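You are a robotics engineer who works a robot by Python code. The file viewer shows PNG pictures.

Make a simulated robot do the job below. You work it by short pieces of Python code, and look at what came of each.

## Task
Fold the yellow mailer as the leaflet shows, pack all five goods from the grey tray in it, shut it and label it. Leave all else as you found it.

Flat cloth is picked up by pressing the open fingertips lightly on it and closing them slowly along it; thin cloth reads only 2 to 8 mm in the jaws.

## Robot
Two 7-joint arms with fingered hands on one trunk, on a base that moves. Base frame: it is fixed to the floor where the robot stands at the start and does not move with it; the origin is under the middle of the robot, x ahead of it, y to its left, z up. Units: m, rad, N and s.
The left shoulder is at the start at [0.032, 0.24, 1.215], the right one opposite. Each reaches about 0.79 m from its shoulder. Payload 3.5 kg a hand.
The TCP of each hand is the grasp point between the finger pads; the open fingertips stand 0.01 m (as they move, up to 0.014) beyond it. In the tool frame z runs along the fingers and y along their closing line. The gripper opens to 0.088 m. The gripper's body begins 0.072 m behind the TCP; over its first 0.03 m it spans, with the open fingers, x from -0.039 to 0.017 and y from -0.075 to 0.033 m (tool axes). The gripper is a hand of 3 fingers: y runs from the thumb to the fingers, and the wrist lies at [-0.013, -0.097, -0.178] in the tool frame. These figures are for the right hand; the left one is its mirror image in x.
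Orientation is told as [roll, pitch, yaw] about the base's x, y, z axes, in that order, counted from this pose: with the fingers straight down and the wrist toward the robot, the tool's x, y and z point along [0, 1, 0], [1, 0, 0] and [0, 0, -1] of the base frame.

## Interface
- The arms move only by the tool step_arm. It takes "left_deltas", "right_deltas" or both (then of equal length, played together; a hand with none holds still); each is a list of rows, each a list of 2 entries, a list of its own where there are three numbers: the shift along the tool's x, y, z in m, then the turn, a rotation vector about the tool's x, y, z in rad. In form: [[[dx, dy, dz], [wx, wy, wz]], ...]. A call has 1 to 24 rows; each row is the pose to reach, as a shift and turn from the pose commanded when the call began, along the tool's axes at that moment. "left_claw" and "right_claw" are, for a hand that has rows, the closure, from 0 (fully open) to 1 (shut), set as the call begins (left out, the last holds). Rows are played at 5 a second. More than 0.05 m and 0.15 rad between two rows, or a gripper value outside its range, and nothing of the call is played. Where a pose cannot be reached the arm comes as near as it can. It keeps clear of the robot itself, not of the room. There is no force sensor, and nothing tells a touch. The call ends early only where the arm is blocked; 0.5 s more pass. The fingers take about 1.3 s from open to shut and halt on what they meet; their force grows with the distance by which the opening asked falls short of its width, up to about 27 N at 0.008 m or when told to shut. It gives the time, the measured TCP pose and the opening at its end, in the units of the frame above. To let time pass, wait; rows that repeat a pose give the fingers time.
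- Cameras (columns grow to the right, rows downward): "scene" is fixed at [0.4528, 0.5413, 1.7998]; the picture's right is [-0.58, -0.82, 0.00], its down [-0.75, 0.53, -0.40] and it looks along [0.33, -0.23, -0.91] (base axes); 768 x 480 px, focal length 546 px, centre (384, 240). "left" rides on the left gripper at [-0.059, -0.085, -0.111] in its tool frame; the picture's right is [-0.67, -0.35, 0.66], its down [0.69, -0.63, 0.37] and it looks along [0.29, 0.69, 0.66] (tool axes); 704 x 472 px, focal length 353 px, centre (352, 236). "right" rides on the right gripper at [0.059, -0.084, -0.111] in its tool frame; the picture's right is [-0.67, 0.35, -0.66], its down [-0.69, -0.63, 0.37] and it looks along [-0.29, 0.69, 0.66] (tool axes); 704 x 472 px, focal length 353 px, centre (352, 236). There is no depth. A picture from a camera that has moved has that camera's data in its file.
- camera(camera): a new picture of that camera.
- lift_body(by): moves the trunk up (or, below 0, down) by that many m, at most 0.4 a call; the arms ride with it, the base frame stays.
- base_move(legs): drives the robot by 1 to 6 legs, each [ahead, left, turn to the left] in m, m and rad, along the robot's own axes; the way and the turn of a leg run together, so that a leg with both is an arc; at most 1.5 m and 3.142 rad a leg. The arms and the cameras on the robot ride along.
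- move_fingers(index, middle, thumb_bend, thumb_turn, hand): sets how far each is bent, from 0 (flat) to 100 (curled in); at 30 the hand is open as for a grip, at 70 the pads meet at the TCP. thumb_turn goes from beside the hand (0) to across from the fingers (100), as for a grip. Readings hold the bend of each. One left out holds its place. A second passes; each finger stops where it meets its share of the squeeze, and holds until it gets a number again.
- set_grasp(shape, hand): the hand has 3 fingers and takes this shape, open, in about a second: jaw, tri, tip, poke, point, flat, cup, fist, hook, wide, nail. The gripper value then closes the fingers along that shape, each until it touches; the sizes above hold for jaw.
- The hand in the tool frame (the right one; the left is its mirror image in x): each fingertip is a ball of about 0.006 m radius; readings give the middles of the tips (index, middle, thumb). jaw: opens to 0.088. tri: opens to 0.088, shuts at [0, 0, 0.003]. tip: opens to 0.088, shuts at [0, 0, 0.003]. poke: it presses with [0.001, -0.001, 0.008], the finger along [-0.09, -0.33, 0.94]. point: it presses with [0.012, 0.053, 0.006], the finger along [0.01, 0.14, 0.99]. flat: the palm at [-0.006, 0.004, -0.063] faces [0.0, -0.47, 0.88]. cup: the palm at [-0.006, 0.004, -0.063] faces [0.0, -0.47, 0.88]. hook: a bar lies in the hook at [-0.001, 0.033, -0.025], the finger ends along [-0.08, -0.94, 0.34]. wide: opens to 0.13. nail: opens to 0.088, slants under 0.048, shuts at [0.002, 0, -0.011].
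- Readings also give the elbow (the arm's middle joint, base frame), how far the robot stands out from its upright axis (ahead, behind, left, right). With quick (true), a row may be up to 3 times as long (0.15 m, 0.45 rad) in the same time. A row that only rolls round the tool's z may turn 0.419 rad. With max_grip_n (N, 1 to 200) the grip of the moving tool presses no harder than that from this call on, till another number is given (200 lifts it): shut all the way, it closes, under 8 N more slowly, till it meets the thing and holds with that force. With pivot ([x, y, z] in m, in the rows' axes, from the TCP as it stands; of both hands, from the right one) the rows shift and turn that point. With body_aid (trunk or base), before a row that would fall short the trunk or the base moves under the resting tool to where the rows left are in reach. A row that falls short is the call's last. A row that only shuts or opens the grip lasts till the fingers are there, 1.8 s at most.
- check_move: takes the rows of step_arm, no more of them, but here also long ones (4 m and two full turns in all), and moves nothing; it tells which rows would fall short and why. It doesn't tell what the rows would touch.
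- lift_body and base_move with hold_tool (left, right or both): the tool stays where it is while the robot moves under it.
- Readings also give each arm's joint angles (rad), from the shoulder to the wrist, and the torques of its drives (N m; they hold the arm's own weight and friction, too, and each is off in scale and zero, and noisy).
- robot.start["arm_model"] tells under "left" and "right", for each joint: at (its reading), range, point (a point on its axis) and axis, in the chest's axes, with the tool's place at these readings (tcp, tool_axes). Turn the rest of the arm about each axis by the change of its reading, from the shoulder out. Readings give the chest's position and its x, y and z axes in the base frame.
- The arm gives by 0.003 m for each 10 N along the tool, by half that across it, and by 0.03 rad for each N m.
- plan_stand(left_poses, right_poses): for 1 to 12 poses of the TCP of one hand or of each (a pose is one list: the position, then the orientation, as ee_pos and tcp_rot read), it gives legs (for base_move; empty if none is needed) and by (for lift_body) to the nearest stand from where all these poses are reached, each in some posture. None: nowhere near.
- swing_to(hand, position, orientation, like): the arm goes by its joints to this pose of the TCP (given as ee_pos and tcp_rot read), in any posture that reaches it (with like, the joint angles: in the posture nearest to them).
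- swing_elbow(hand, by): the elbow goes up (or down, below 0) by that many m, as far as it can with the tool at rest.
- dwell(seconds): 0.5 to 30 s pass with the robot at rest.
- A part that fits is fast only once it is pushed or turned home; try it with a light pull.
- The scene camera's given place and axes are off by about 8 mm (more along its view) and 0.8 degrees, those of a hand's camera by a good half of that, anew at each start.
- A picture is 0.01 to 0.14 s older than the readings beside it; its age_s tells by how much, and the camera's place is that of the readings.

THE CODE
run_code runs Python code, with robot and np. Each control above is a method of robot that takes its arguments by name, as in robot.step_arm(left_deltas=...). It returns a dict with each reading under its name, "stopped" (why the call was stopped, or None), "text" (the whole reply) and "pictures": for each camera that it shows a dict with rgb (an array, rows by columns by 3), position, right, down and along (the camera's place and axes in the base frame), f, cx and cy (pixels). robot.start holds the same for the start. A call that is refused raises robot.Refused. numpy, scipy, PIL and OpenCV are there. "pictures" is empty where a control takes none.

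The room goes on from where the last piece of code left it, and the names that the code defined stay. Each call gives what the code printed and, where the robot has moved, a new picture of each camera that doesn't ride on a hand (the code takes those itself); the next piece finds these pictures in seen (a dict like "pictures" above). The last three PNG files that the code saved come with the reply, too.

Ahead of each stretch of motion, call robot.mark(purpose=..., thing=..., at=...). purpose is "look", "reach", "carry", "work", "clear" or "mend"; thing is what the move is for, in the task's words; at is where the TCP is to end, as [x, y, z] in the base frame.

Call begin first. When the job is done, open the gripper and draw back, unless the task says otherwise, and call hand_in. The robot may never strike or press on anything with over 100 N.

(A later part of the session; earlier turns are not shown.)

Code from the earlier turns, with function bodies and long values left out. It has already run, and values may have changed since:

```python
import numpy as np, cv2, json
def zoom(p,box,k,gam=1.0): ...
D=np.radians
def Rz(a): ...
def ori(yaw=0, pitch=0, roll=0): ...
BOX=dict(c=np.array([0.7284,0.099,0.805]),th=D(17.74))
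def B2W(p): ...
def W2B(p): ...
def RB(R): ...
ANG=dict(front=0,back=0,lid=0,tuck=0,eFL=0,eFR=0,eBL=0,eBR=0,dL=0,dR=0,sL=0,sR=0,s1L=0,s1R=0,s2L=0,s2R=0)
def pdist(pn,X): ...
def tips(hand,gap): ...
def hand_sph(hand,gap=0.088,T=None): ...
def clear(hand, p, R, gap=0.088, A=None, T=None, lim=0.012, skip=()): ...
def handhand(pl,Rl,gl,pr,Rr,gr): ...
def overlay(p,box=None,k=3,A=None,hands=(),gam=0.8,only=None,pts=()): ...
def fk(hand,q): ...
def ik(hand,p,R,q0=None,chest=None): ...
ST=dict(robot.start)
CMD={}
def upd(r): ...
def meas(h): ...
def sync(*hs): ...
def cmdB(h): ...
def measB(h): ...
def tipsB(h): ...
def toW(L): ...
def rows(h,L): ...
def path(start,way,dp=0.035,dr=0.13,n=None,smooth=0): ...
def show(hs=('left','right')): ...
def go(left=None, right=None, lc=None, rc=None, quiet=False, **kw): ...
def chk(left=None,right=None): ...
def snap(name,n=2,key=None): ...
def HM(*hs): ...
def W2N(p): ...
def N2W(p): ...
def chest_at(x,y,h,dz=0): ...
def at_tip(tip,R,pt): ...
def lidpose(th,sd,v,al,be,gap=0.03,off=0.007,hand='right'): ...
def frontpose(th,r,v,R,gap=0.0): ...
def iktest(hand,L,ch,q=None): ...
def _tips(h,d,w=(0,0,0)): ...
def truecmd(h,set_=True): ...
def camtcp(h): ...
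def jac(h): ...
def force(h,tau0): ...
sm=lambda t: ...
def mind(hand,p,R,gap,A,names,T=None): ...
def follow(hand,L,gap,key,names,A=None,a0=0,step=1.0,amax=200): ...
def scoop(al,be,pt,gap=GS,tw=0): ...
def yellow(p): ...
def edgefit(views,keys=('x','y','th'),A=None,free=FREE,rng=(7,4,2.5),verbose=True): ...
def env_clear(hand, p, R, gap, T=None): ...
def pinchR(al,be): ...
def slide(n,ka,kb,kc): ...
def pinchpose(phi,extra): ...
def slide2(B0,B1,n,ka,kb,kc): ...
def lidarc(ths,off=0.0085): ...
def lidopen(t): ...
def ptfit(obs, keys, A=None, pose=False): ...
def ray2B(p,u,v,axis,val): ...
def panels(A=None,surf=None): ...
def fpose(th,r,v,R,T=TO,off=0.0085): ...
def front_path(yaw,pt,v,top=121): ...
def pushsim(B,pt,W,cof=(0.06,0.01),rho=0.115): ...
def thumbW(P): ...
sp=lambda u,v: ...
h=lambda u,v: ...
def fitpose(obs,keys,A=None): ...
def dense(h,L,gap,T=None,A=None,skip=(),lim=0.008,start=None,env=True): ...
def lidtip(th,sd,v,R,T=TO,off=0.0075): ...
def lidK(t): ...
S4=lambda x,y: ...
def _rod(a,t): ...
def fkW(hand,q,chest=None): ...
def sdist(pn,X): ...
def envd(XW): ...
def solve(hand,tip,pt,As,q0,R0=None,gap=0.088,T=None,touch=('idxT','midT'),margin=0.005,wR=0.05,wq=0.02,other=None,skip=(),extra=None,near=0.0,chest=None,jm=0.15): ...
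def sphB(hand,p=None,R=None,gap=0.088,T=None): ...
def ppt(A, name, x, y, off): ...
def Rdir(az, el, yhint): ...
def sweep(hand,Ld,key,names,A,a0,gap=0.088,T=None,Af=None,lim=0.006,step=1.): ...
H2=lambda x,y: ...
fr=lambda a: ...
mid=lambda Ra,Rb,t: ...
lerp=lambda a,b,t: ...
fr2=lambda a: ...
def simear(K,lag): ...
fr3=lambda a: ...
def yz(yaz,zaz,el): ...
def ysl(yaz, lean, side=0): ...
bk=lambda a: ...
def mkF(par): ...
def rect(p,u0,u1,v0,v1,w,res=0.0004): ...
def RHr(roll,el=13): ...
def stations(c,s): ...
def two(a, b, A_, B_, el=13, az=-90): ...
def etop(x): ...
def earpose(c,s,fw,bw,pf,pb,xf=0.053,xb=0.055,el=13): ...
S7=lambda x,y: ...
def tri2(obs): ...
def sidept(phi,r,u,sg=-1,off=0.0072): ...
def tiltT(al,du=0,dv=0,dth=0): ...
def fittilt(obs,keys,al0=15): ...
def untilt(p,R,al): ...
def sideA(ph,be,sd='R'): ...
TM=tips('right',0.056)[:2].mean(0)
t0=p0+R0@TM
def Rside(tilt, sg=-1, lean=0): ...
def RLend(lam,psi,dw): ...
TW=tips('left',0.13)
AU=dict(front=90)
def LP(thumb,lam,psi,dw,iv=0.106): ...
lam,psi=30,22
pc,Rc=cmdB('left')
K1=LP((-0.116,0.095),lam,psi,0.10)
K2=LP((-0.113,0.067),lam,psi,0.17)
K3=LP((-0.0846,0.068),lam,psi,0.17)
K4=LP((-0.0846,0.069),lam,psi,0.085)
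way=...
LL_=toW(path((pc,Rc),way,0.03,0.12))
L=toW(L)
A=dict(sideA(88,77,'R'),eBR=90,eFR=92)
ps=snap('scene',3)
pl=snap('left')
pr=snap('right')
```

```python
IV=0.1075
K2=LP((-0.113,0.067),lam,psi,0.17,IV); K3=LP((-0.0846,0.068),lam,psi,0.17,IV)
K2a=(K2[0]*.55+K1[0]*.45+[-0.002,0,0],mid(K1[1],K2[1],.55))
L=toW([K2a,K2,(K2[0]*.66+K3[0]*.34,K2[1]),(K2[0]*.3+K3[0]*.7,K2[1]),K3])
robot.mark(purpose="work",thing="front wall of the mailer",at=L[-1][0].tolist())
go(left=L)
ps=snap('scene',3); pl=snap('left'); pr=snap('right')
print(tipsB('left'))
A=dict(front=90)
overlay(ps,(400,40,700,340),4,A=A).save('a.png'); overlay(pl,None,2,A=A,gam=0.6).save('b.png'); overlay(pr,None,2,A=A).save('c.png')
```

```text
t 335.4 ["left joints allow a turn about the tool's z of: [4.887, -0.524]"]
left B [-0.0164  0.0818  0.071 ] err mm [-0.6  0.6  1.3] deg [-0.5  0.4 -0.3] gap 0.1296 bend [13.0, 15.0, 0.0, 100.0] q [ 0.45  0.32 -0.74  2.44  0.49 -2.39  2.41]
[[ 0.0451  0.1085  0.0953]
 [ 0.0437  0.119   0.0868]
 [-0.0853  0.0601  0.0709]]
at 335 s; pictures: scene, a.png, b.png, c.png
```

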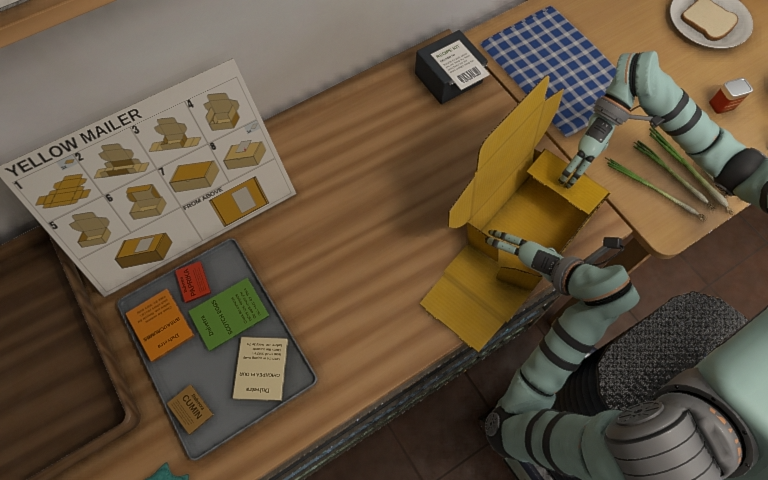

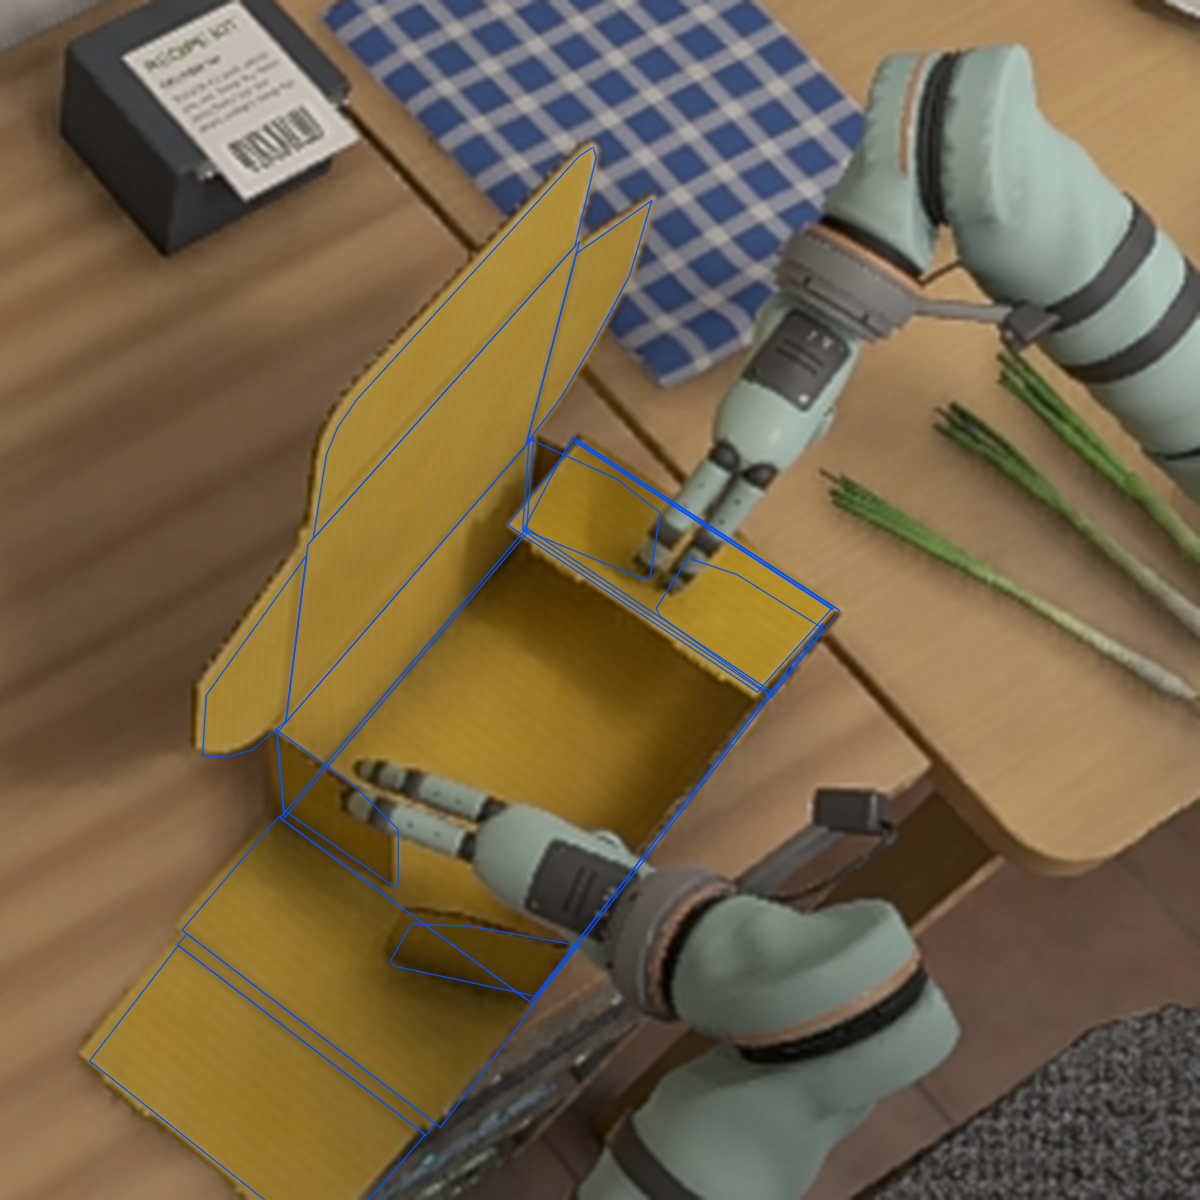

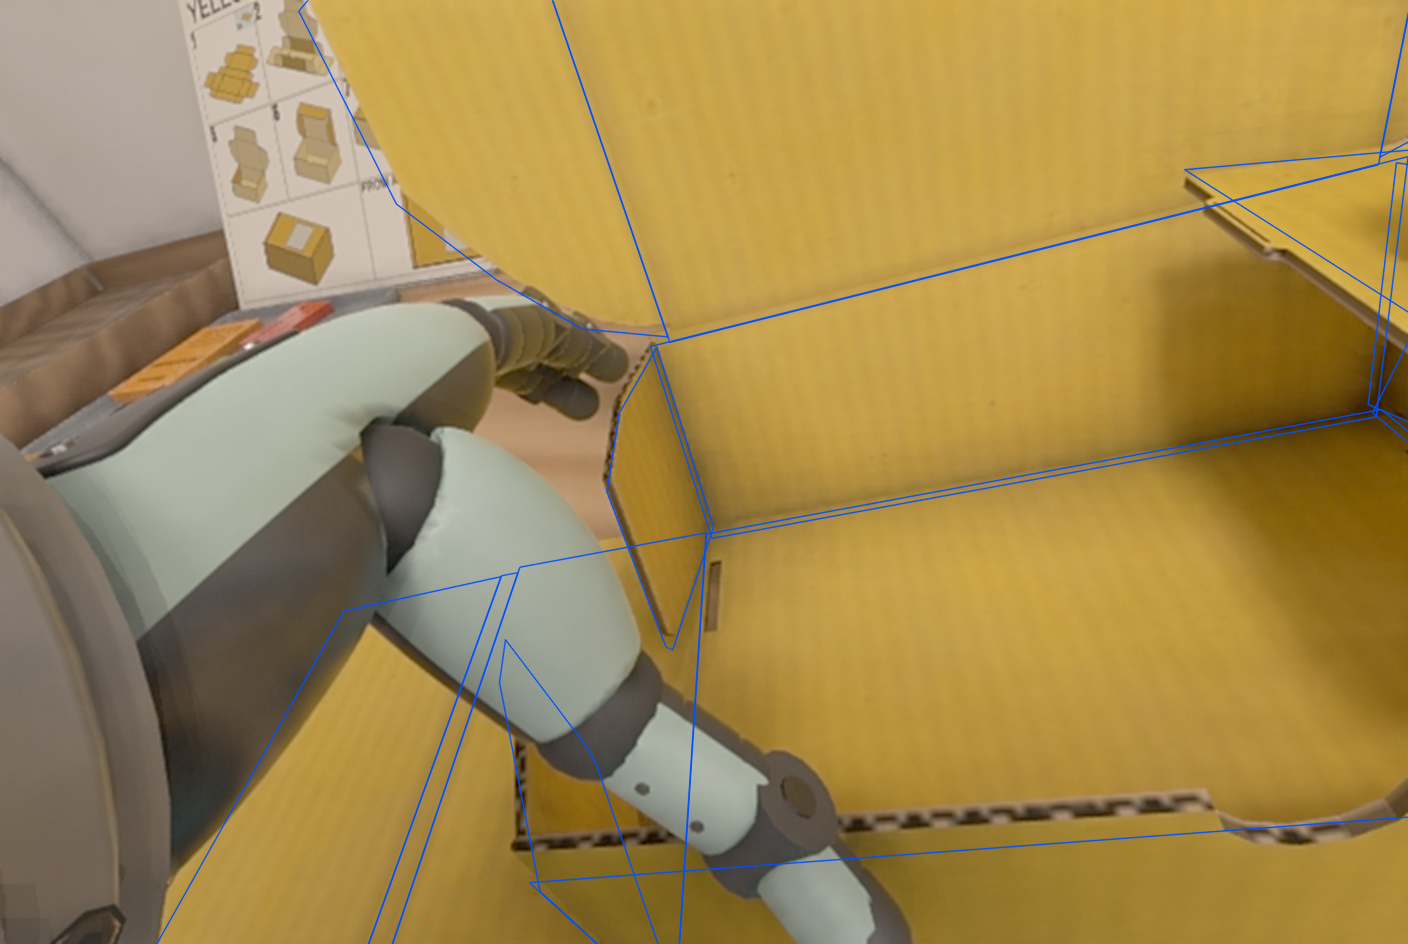

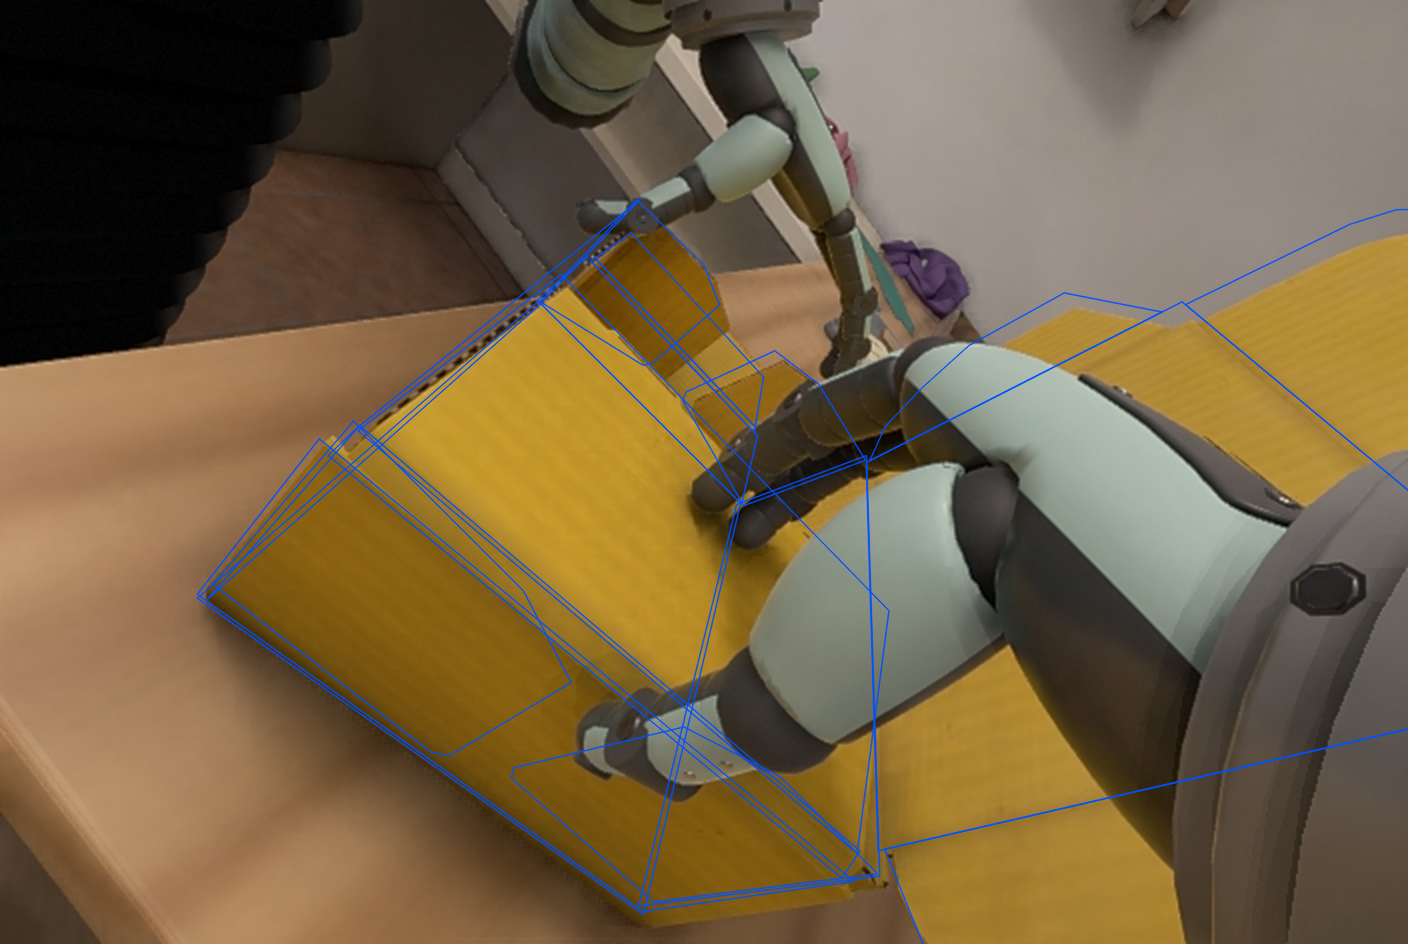

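```python
K4=LP((-0.0850,0.068),lam,psi,0.122,IV+0.001)
print(K4[0]+TW@K4[1].T)
robot.mark(purpose="work",thing="back wall of the mailer",at=B2W(K4[0]).tolist())
go(left=toW([K4]))
r=upd(robot.move_fingers(index=28,middle=29,hand='left'))
ps=snap('scene',3); pl=snap('left'); pr=snap('right')
show(); print(tipsB('left'))
BOX['c']=B2W([0.002,0,0]); BOX['th']+=D(-0.9)
A=dict(front=91,back=90)
overlay(ps,(400,40,700,340),4,A=A).save('a.png'); overlay(pl,None,2,A=A,gam=0.6).save('b.png'); overlay(pr,None,2,A=A).save('c.png')
```

```text
[[ 0.0473  0.1085  0.0867]
 [ 0.0434  0.1206  0.0798]
 [-0.085   0.0603  0.068 ]]
t 336.3 ["left joints allow a turn about the tool's z of: [5.061, -0.349]"]
left B [-0.0167  0.0817  0.0678] err mm [-0.3 -0.2  1.5] deg [-0.3  0.4  0. ] gap 0.1301 bend [13.0, 15.0, 0.0, 100.0] q [ 0.44  0.29 -0.7   2.43  0.54 -2.41  2.39]
left B [-0.0156  0.0812  0.069 ] err mm [ 0.9 -0.4  2.7] deg [ 0.1 -0.2 -0. ] gap 0.1034 bend [33.0, 35.0, 0.0, 100.0] q [ 0.44  0.29 -0.7   2.43  0.52 -2.41  2.4 ]
right B [-0.0041 -0.1011  0.0906] err mm [-0.1  0.1 -3.1] deg [-0.1  0.3  0.1] gap 0.0564 bend [45.0, 45.0, 45.0, 99.0] q [ 0.88  0.46 -0.24  1.59  2.27 -2.13 -0.26]
[[ 0.0286  0.0932  0.0744]
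 [ 0.0236  0.1033  0.0663]
 [-0.0847  0.0606  0.072 ]]
at 338 s; pictures: scene, a.png, b.png, c.png
```

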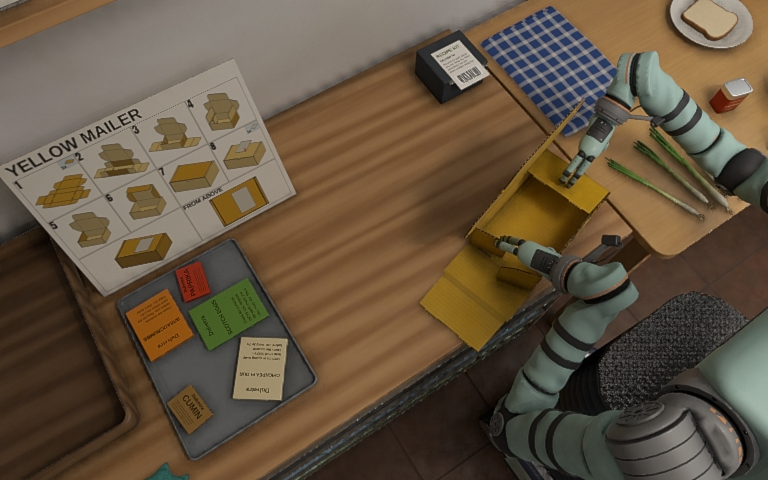

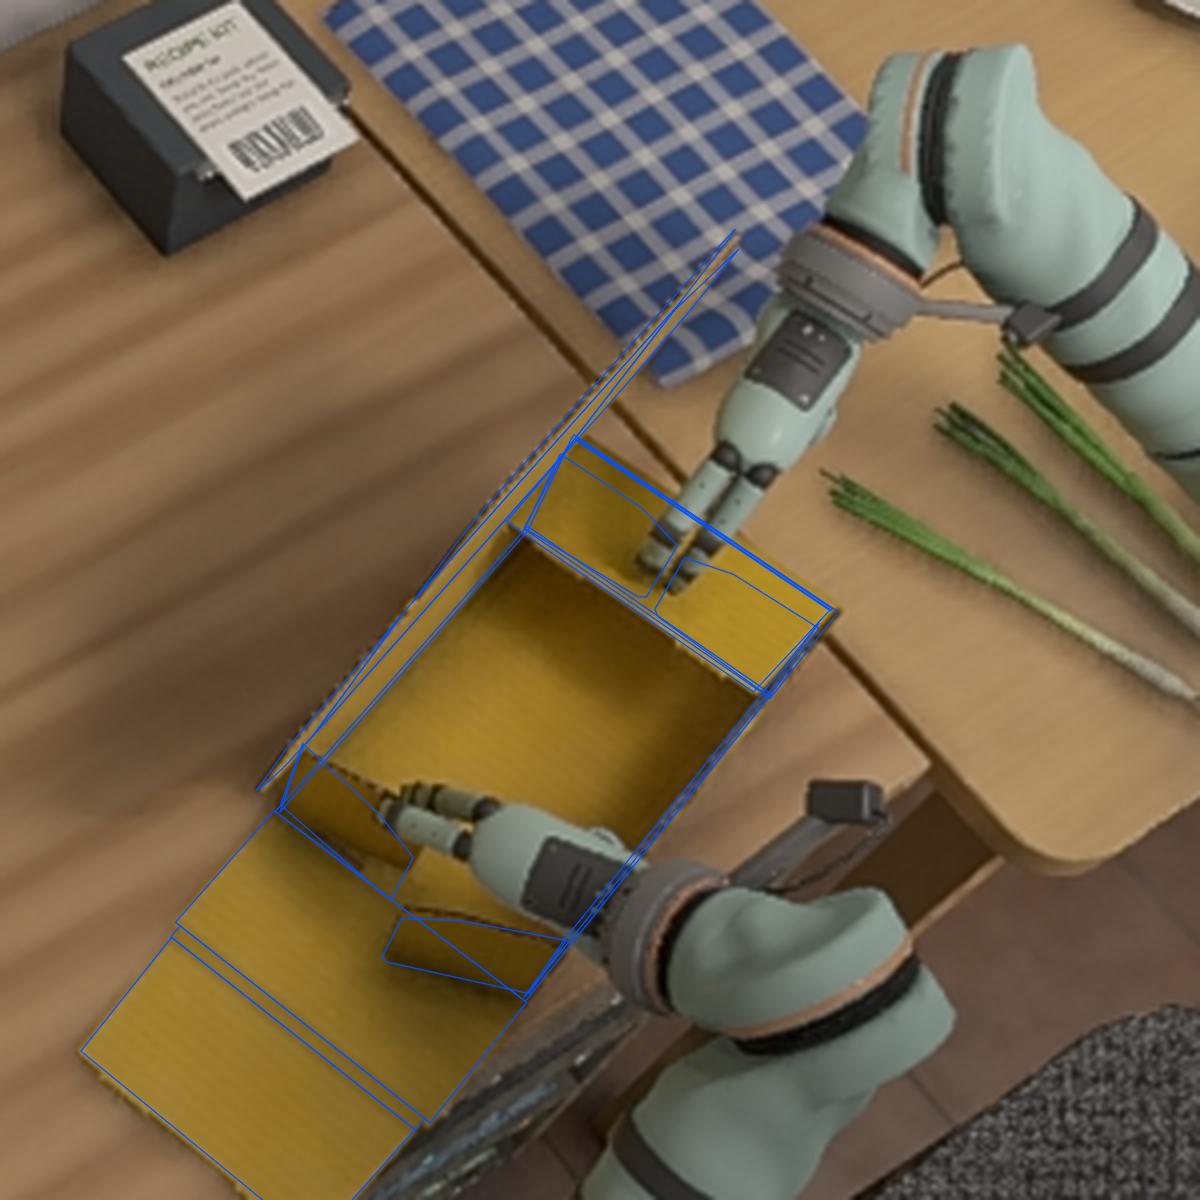

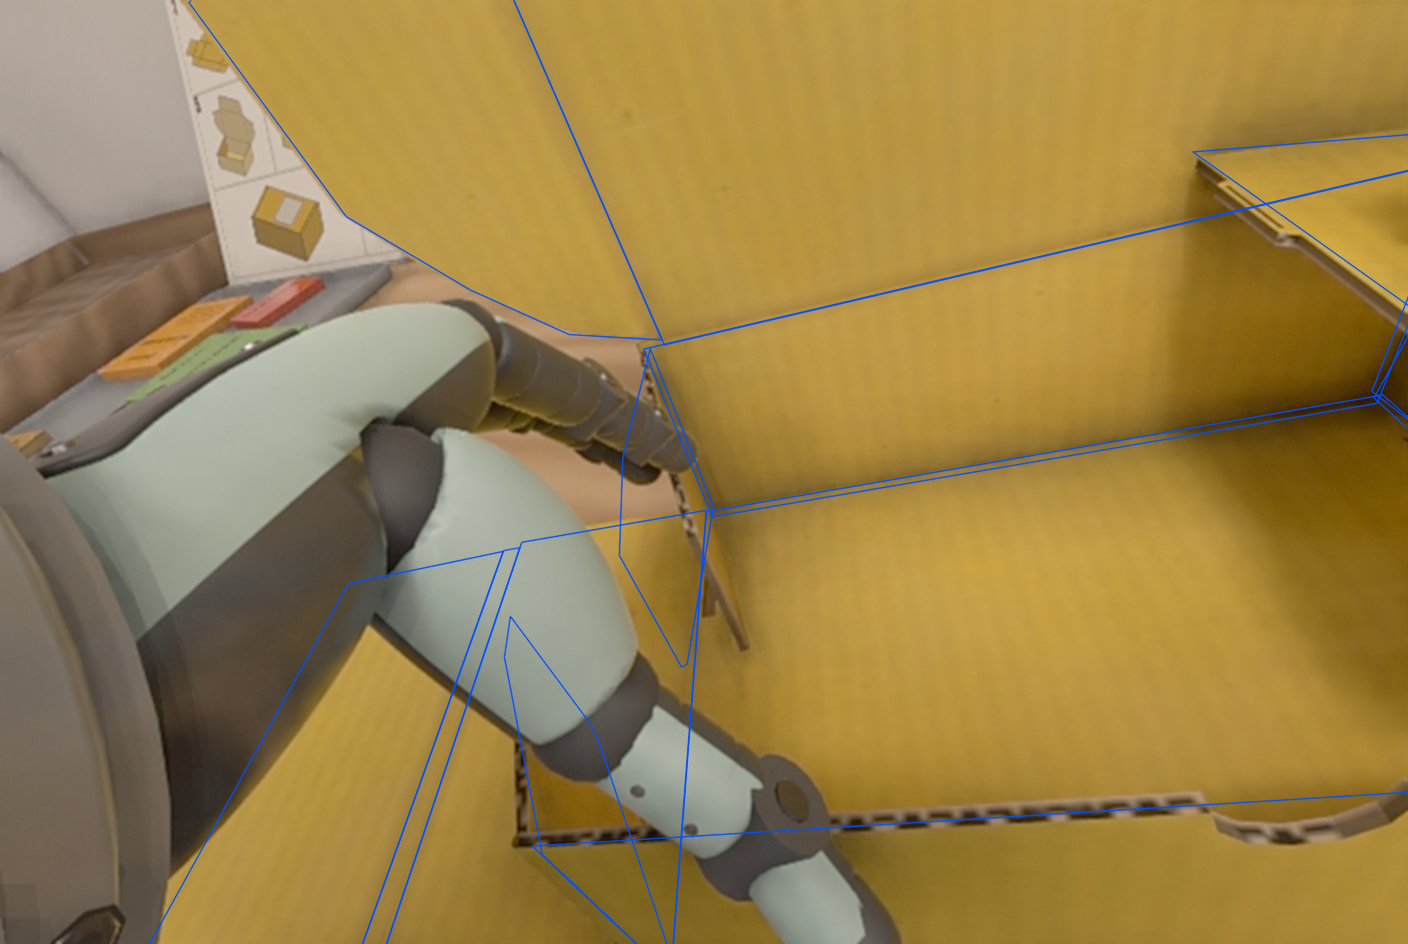

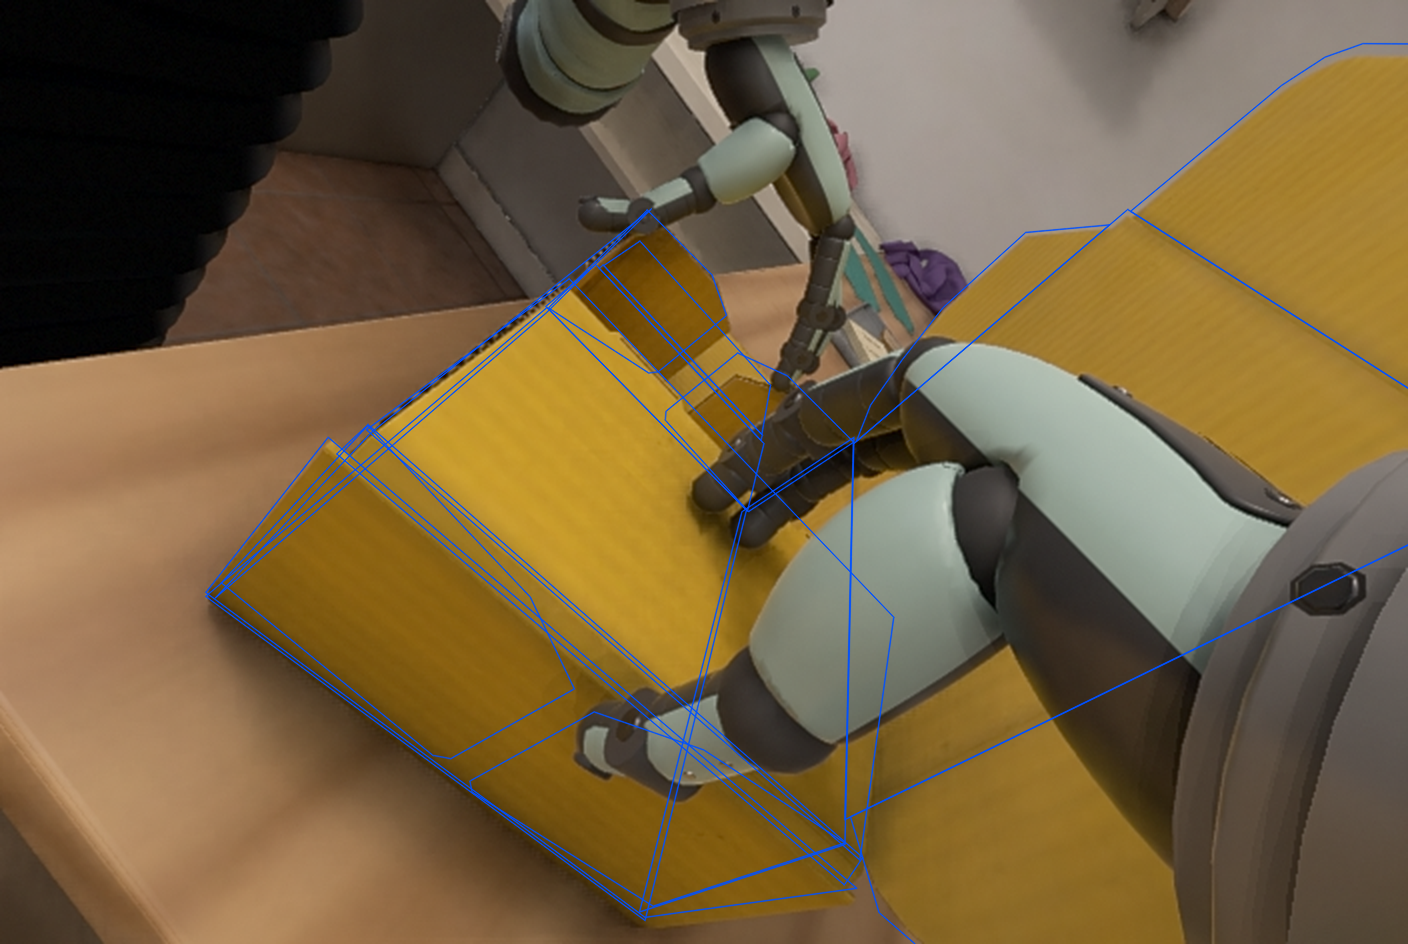

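```python
ANG.update(front=91,back=89,eBL=104,eFL=65)
L=[]
for (v,w),tl in zip(((-0.063,0.093),(-0.0595,0.085),(-0.0585,0.077),(-0.0595,0.070),(-0.0615,0.063)),(14,13,12,11,10)):
    R=Rside(tl); L.append((np.array([-0.002,v,w])-R@TM,R))
L=toW(L)
robot.mark(purpose="work",thing="right inner wall of the mailer",at=L[-1][0].tolist())
go(right=L)
ps=snap('scene',3); pl=snap('left'); pr=snap('right')
print(tipsB('right'),ST['left_bend'])
A=dict(sideA(90,118,'R'),eBR=90,eFR=90)
overlay(ps,(400,40,700,340),4,A=A).save('a.png'); zoom(pl,(0,0,704,472),2,0.7).save('b.png'); overlay(pr,None,2,A=A,only=('sR','s1R','s2R')).save('c.png')
```

```text
t 339.3 ["right joints allow a turn about the tool's z of: [2.443, -1.222]"]
right B [-0.0043 -0.0957  0.0577] err mm [ 0.  -0.2 -2.4] deg [-0.   0.4  0.2] gap 0.0563 bend [44.0, 44.0, 45.0, 99.0] q [ 0.84  0.43 -0.27  1.58  2.15 -2.11 -0.3 ]
[[-0.0092 -0.0613  0.0608]
 [ 0.0048 -0.061   0.0612]
 [-0.0038 -0.1291  0.048 ]] [34.0, 28.0, 0.0, 100.0]
at 340 s; pictures: scene, a.png, b.png, c.png
```

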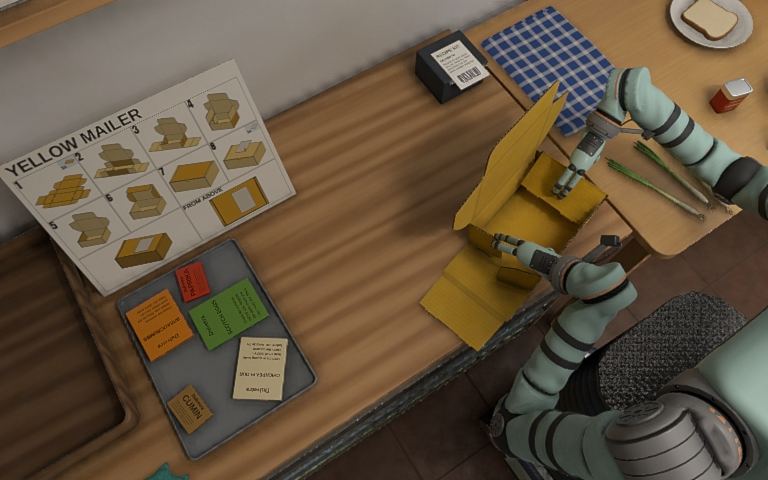

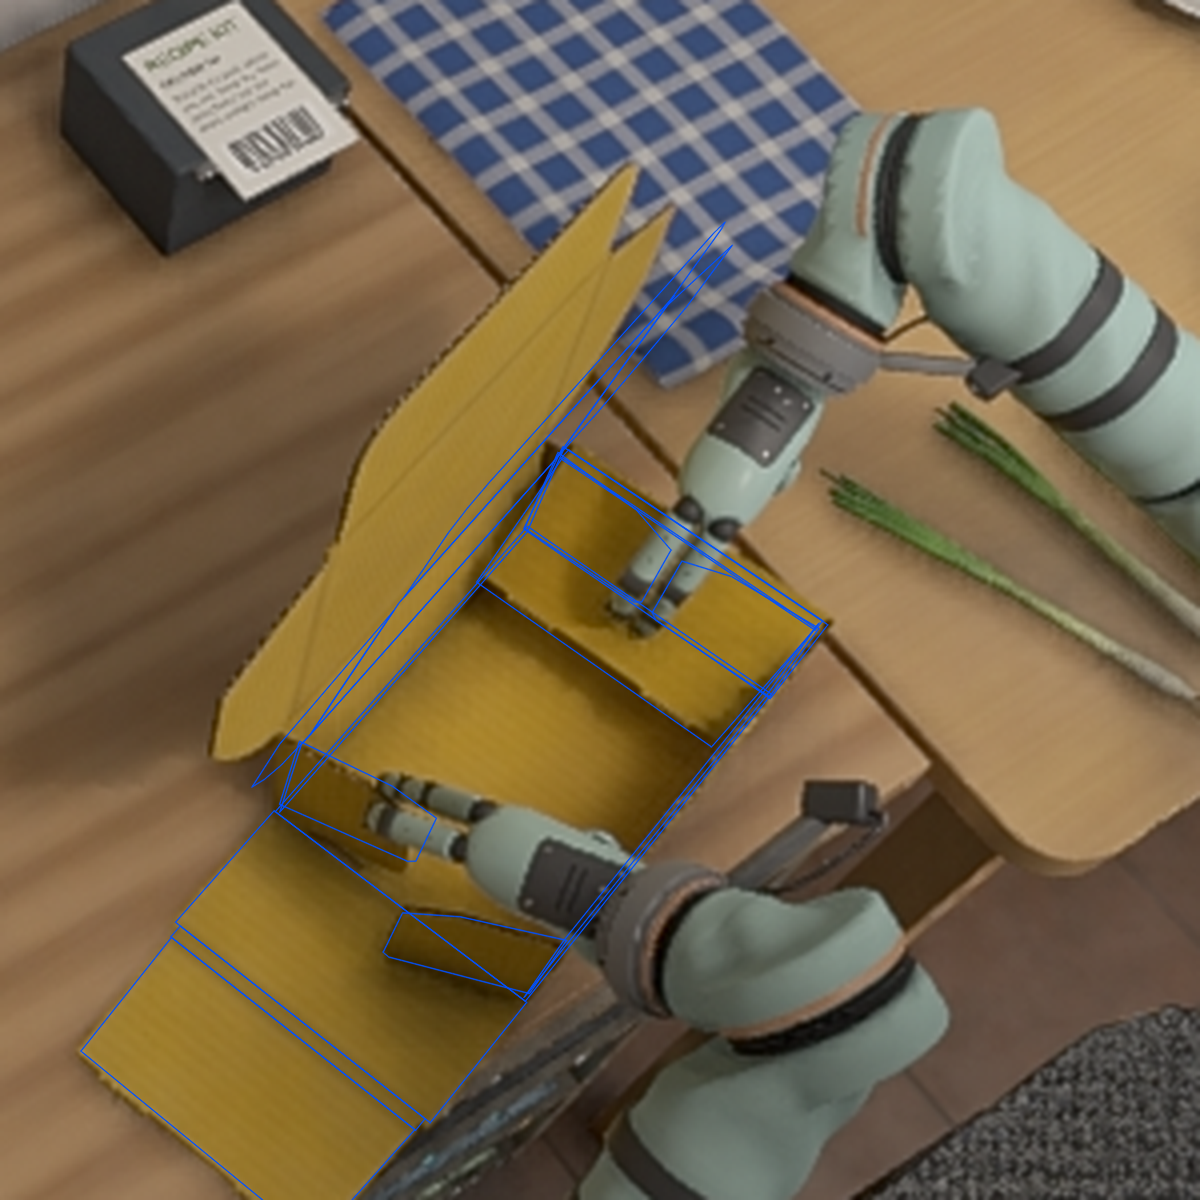

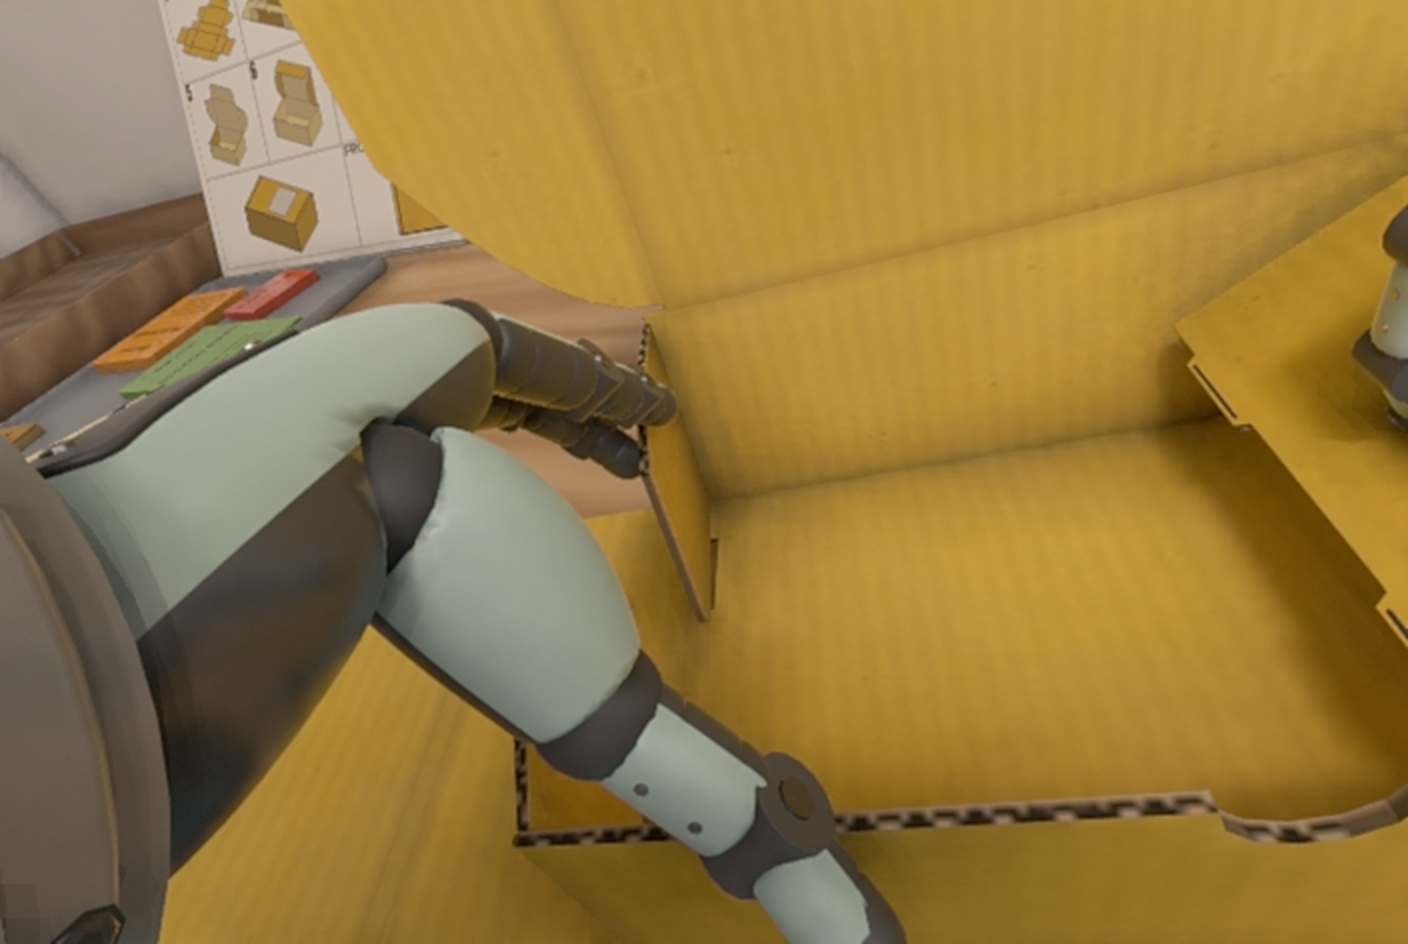

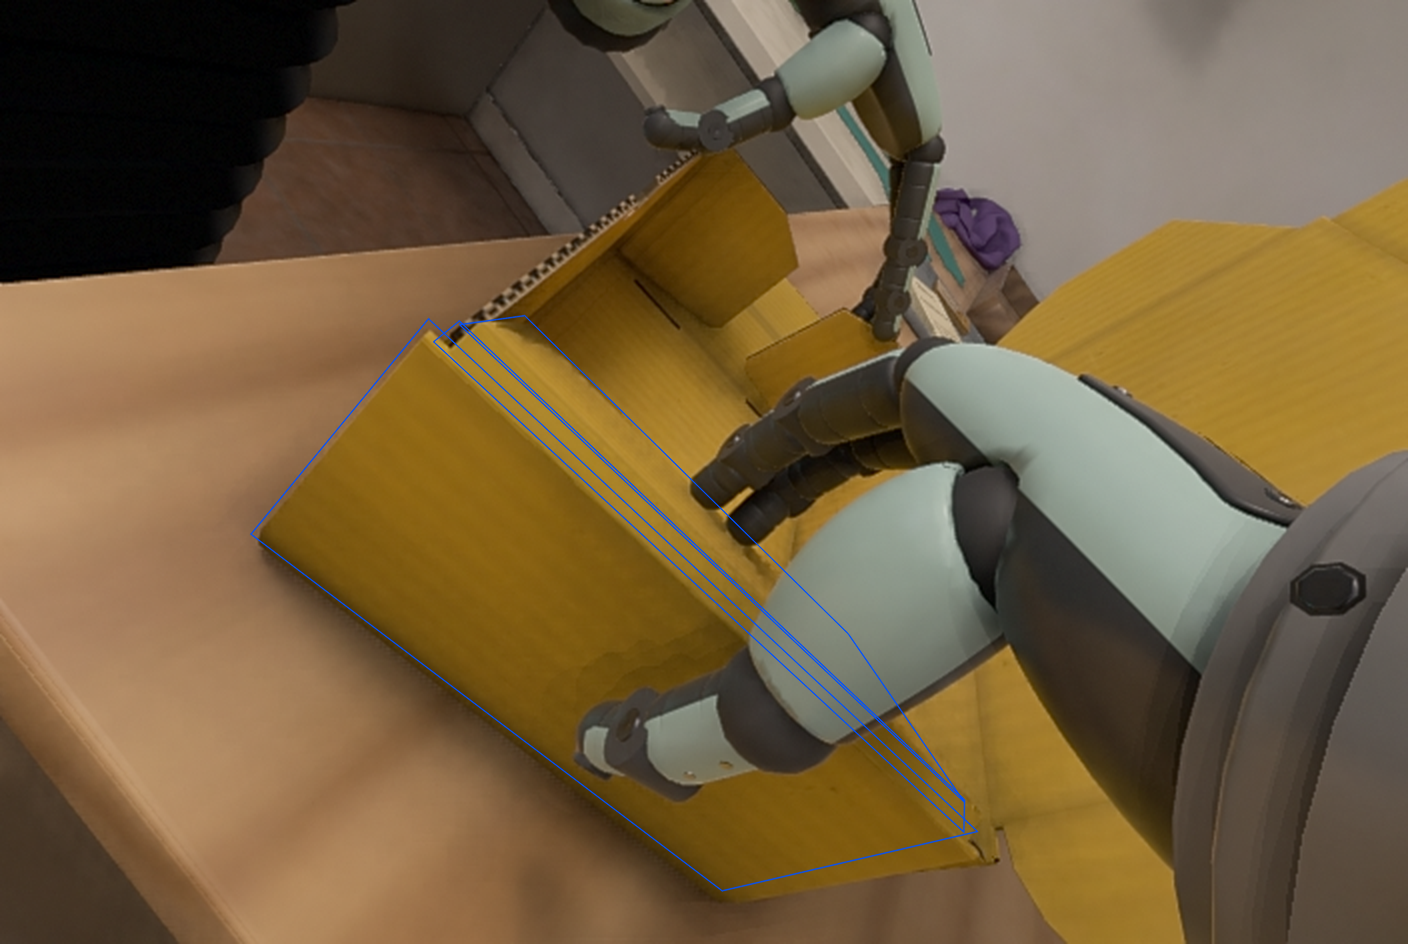

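```python
robot.mark(purpose="work",thing="back wall of the mailer",at=CMD['left'][0].tolist())
r=upd(robot.move_fingers(index=37,middle=36,hand='left'))
ps=snap('scene',3); pl=snap('left')
show(['left']); print(tipsB('left'))
A=dict(sideA(89,125,'R'),eBR=90,eFR=90)
overlay(ps,(400,40,700,340),4,A=A).save('a.png'); zoom(pl,(0,0,704,472),2,0.7).save('b.png')
L=[(np.array([-0.004,v,w]),Rside(tl)) for v,w,tl in ((-0.0985,0.052,9),(-0.1015,0.045,7),(-0.1045,0.038,5),(-0.1065,0.033,3),(-0.107,0.031,2))]
print(chk(right=toW(L))[:100]); print(clear('right',*L[-1],0.01,A=dict(sideA(90,180,'R'),s1R=90,s2R=90),lim=0.02))
```

```text
left B [-0.0194  0.0833  0.068 ] err mm [-0.2  1.8  1.7] deg [-0.3  0.4 -0. ] gap 0.1058 bend [32.0, 34.0, 0.0, 100.0] q [ 0.44  0.29 -0.7   2.43  0.53 -2.41  2.39]
[[ 0.027   0.0957  0.0743]
 [ 0.0203  0.1071  0.0663]
 [-0.0877  0.0616  0.0726]]
every row is in reach
right fingertips at the last pose, as now bent (base frame): [[0.667, -0.049, 
{'eFR': ('thuT', 3), 'eBR': ('thuT', 4), 'dR': ('wrist', 14), 'sR': ('thuT', 3), 's1R': ('thb', 11), 's2R': ('idxT', 3)}
at 341 s; pictures: scene, a.png, b.png
```

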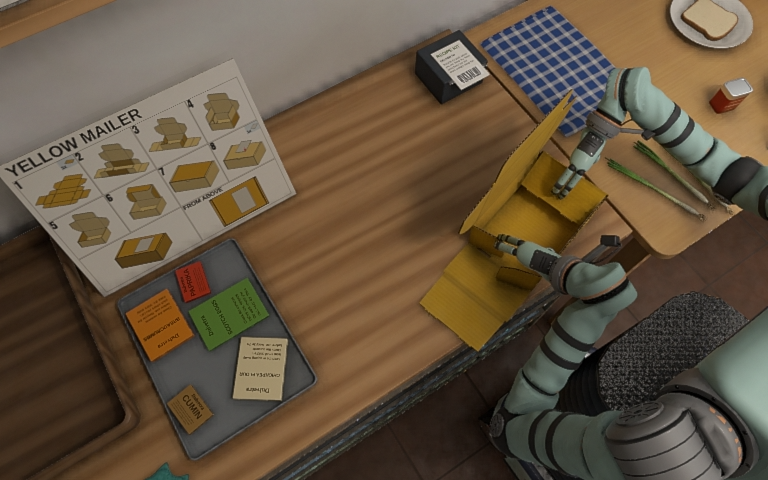

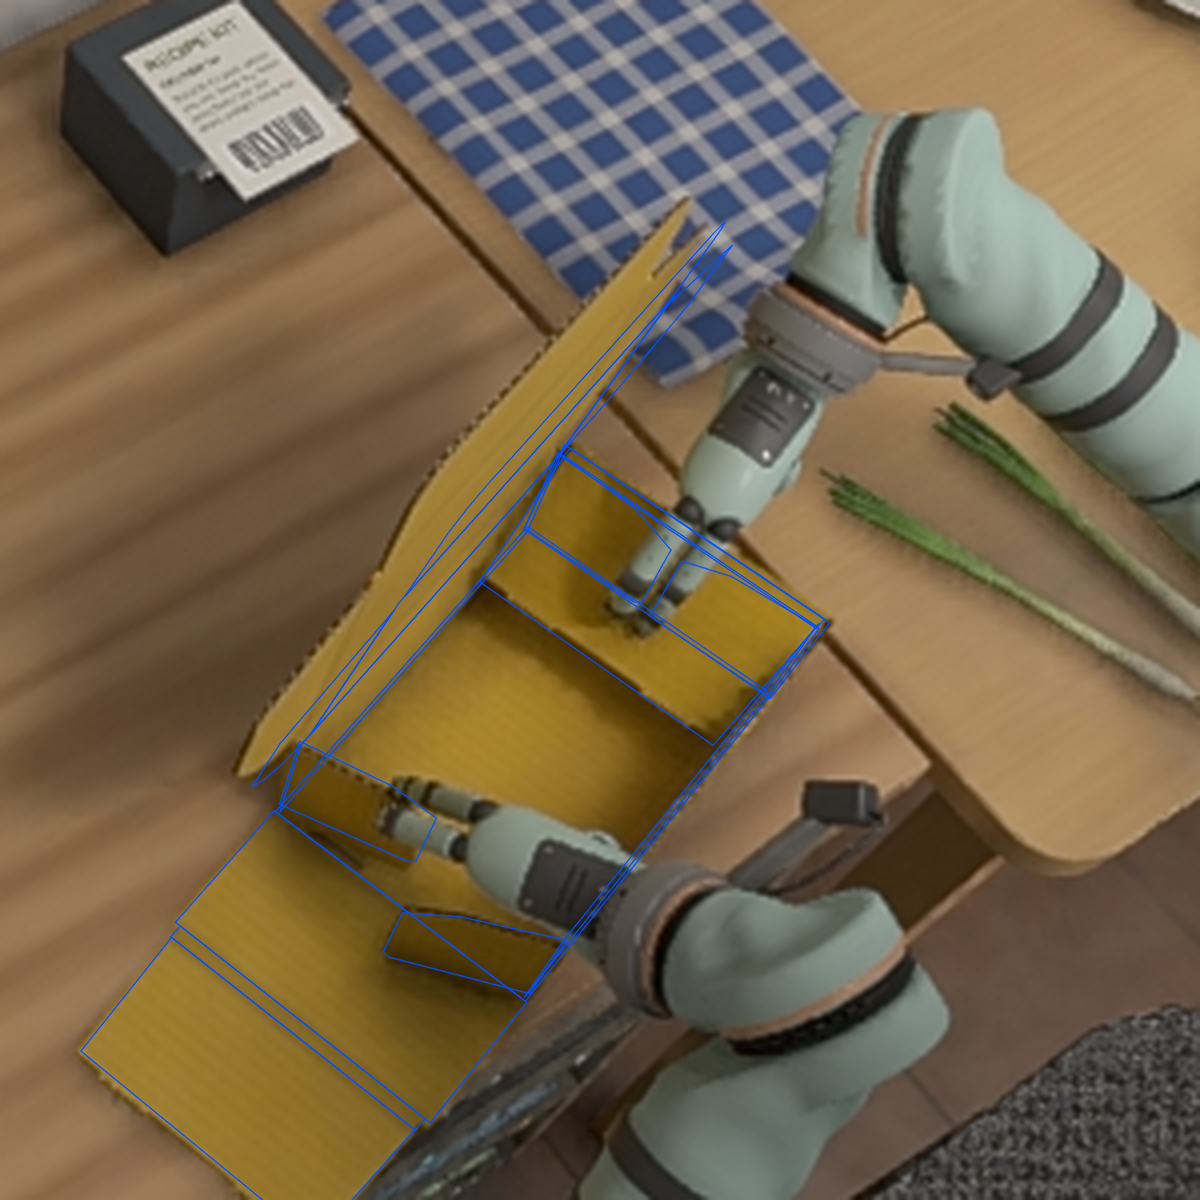

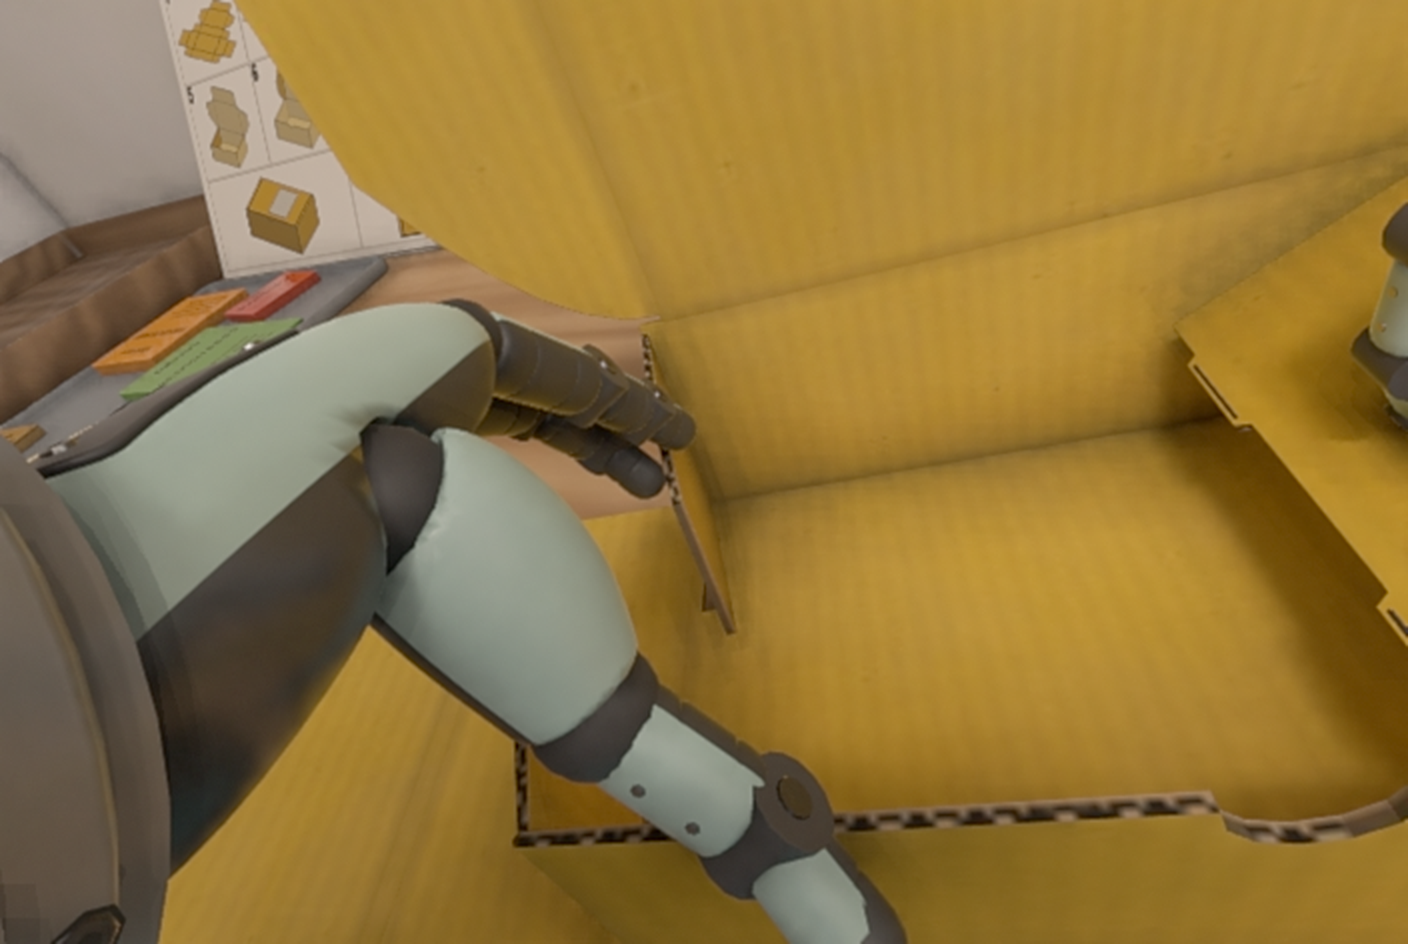

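```python
L=toW(L)
robot.mark(purpose="work",thing="right inner wall of the mailer",at=L[-1][0].tolist())
go(right=L+[L[-1]]*2,rc=1.0,max_grip_n=8)
ps=snap('scene',3); pl=snap('left'); pr=snap('right')
print(tipsB('right'),ST['left_bend'])
A=dict(sR=90,s1R=90,s2R=90,eBR=90,eFR=90)
overlay(ps,(400,40,700,340),4,A=A).save('a.png'); zoom(pl,(0,0,704,472),2,0.7).save('b.png'); zoom(pr,(0,0,704,472),2).save('c.png')
```

```text
t 342.9 ["right joints allow a turn about the tool's z of: [2.443, -3.665]"]
right B [-0.0033 -0.105   0.0287] err mm [ 0.2  2.1 -2.3] deg [0.1 0.3 0.2] gap 0.0414 bend [44.0, 44.0, 61.0, 100.0] q [ 0.84  0.42 -0.31  1.58  2.04 -2.15 -0.3 ]
[[-0.0096 -0.0699  0.0271]
 [ 0.0066 -0.0697  0.0266]
 [-0.0034 -0.1228  0.0251]] [32.0, 34.0, 0.0, 100.0]
at 343 s; pictures: scene, a.png, b.png, c.png
```

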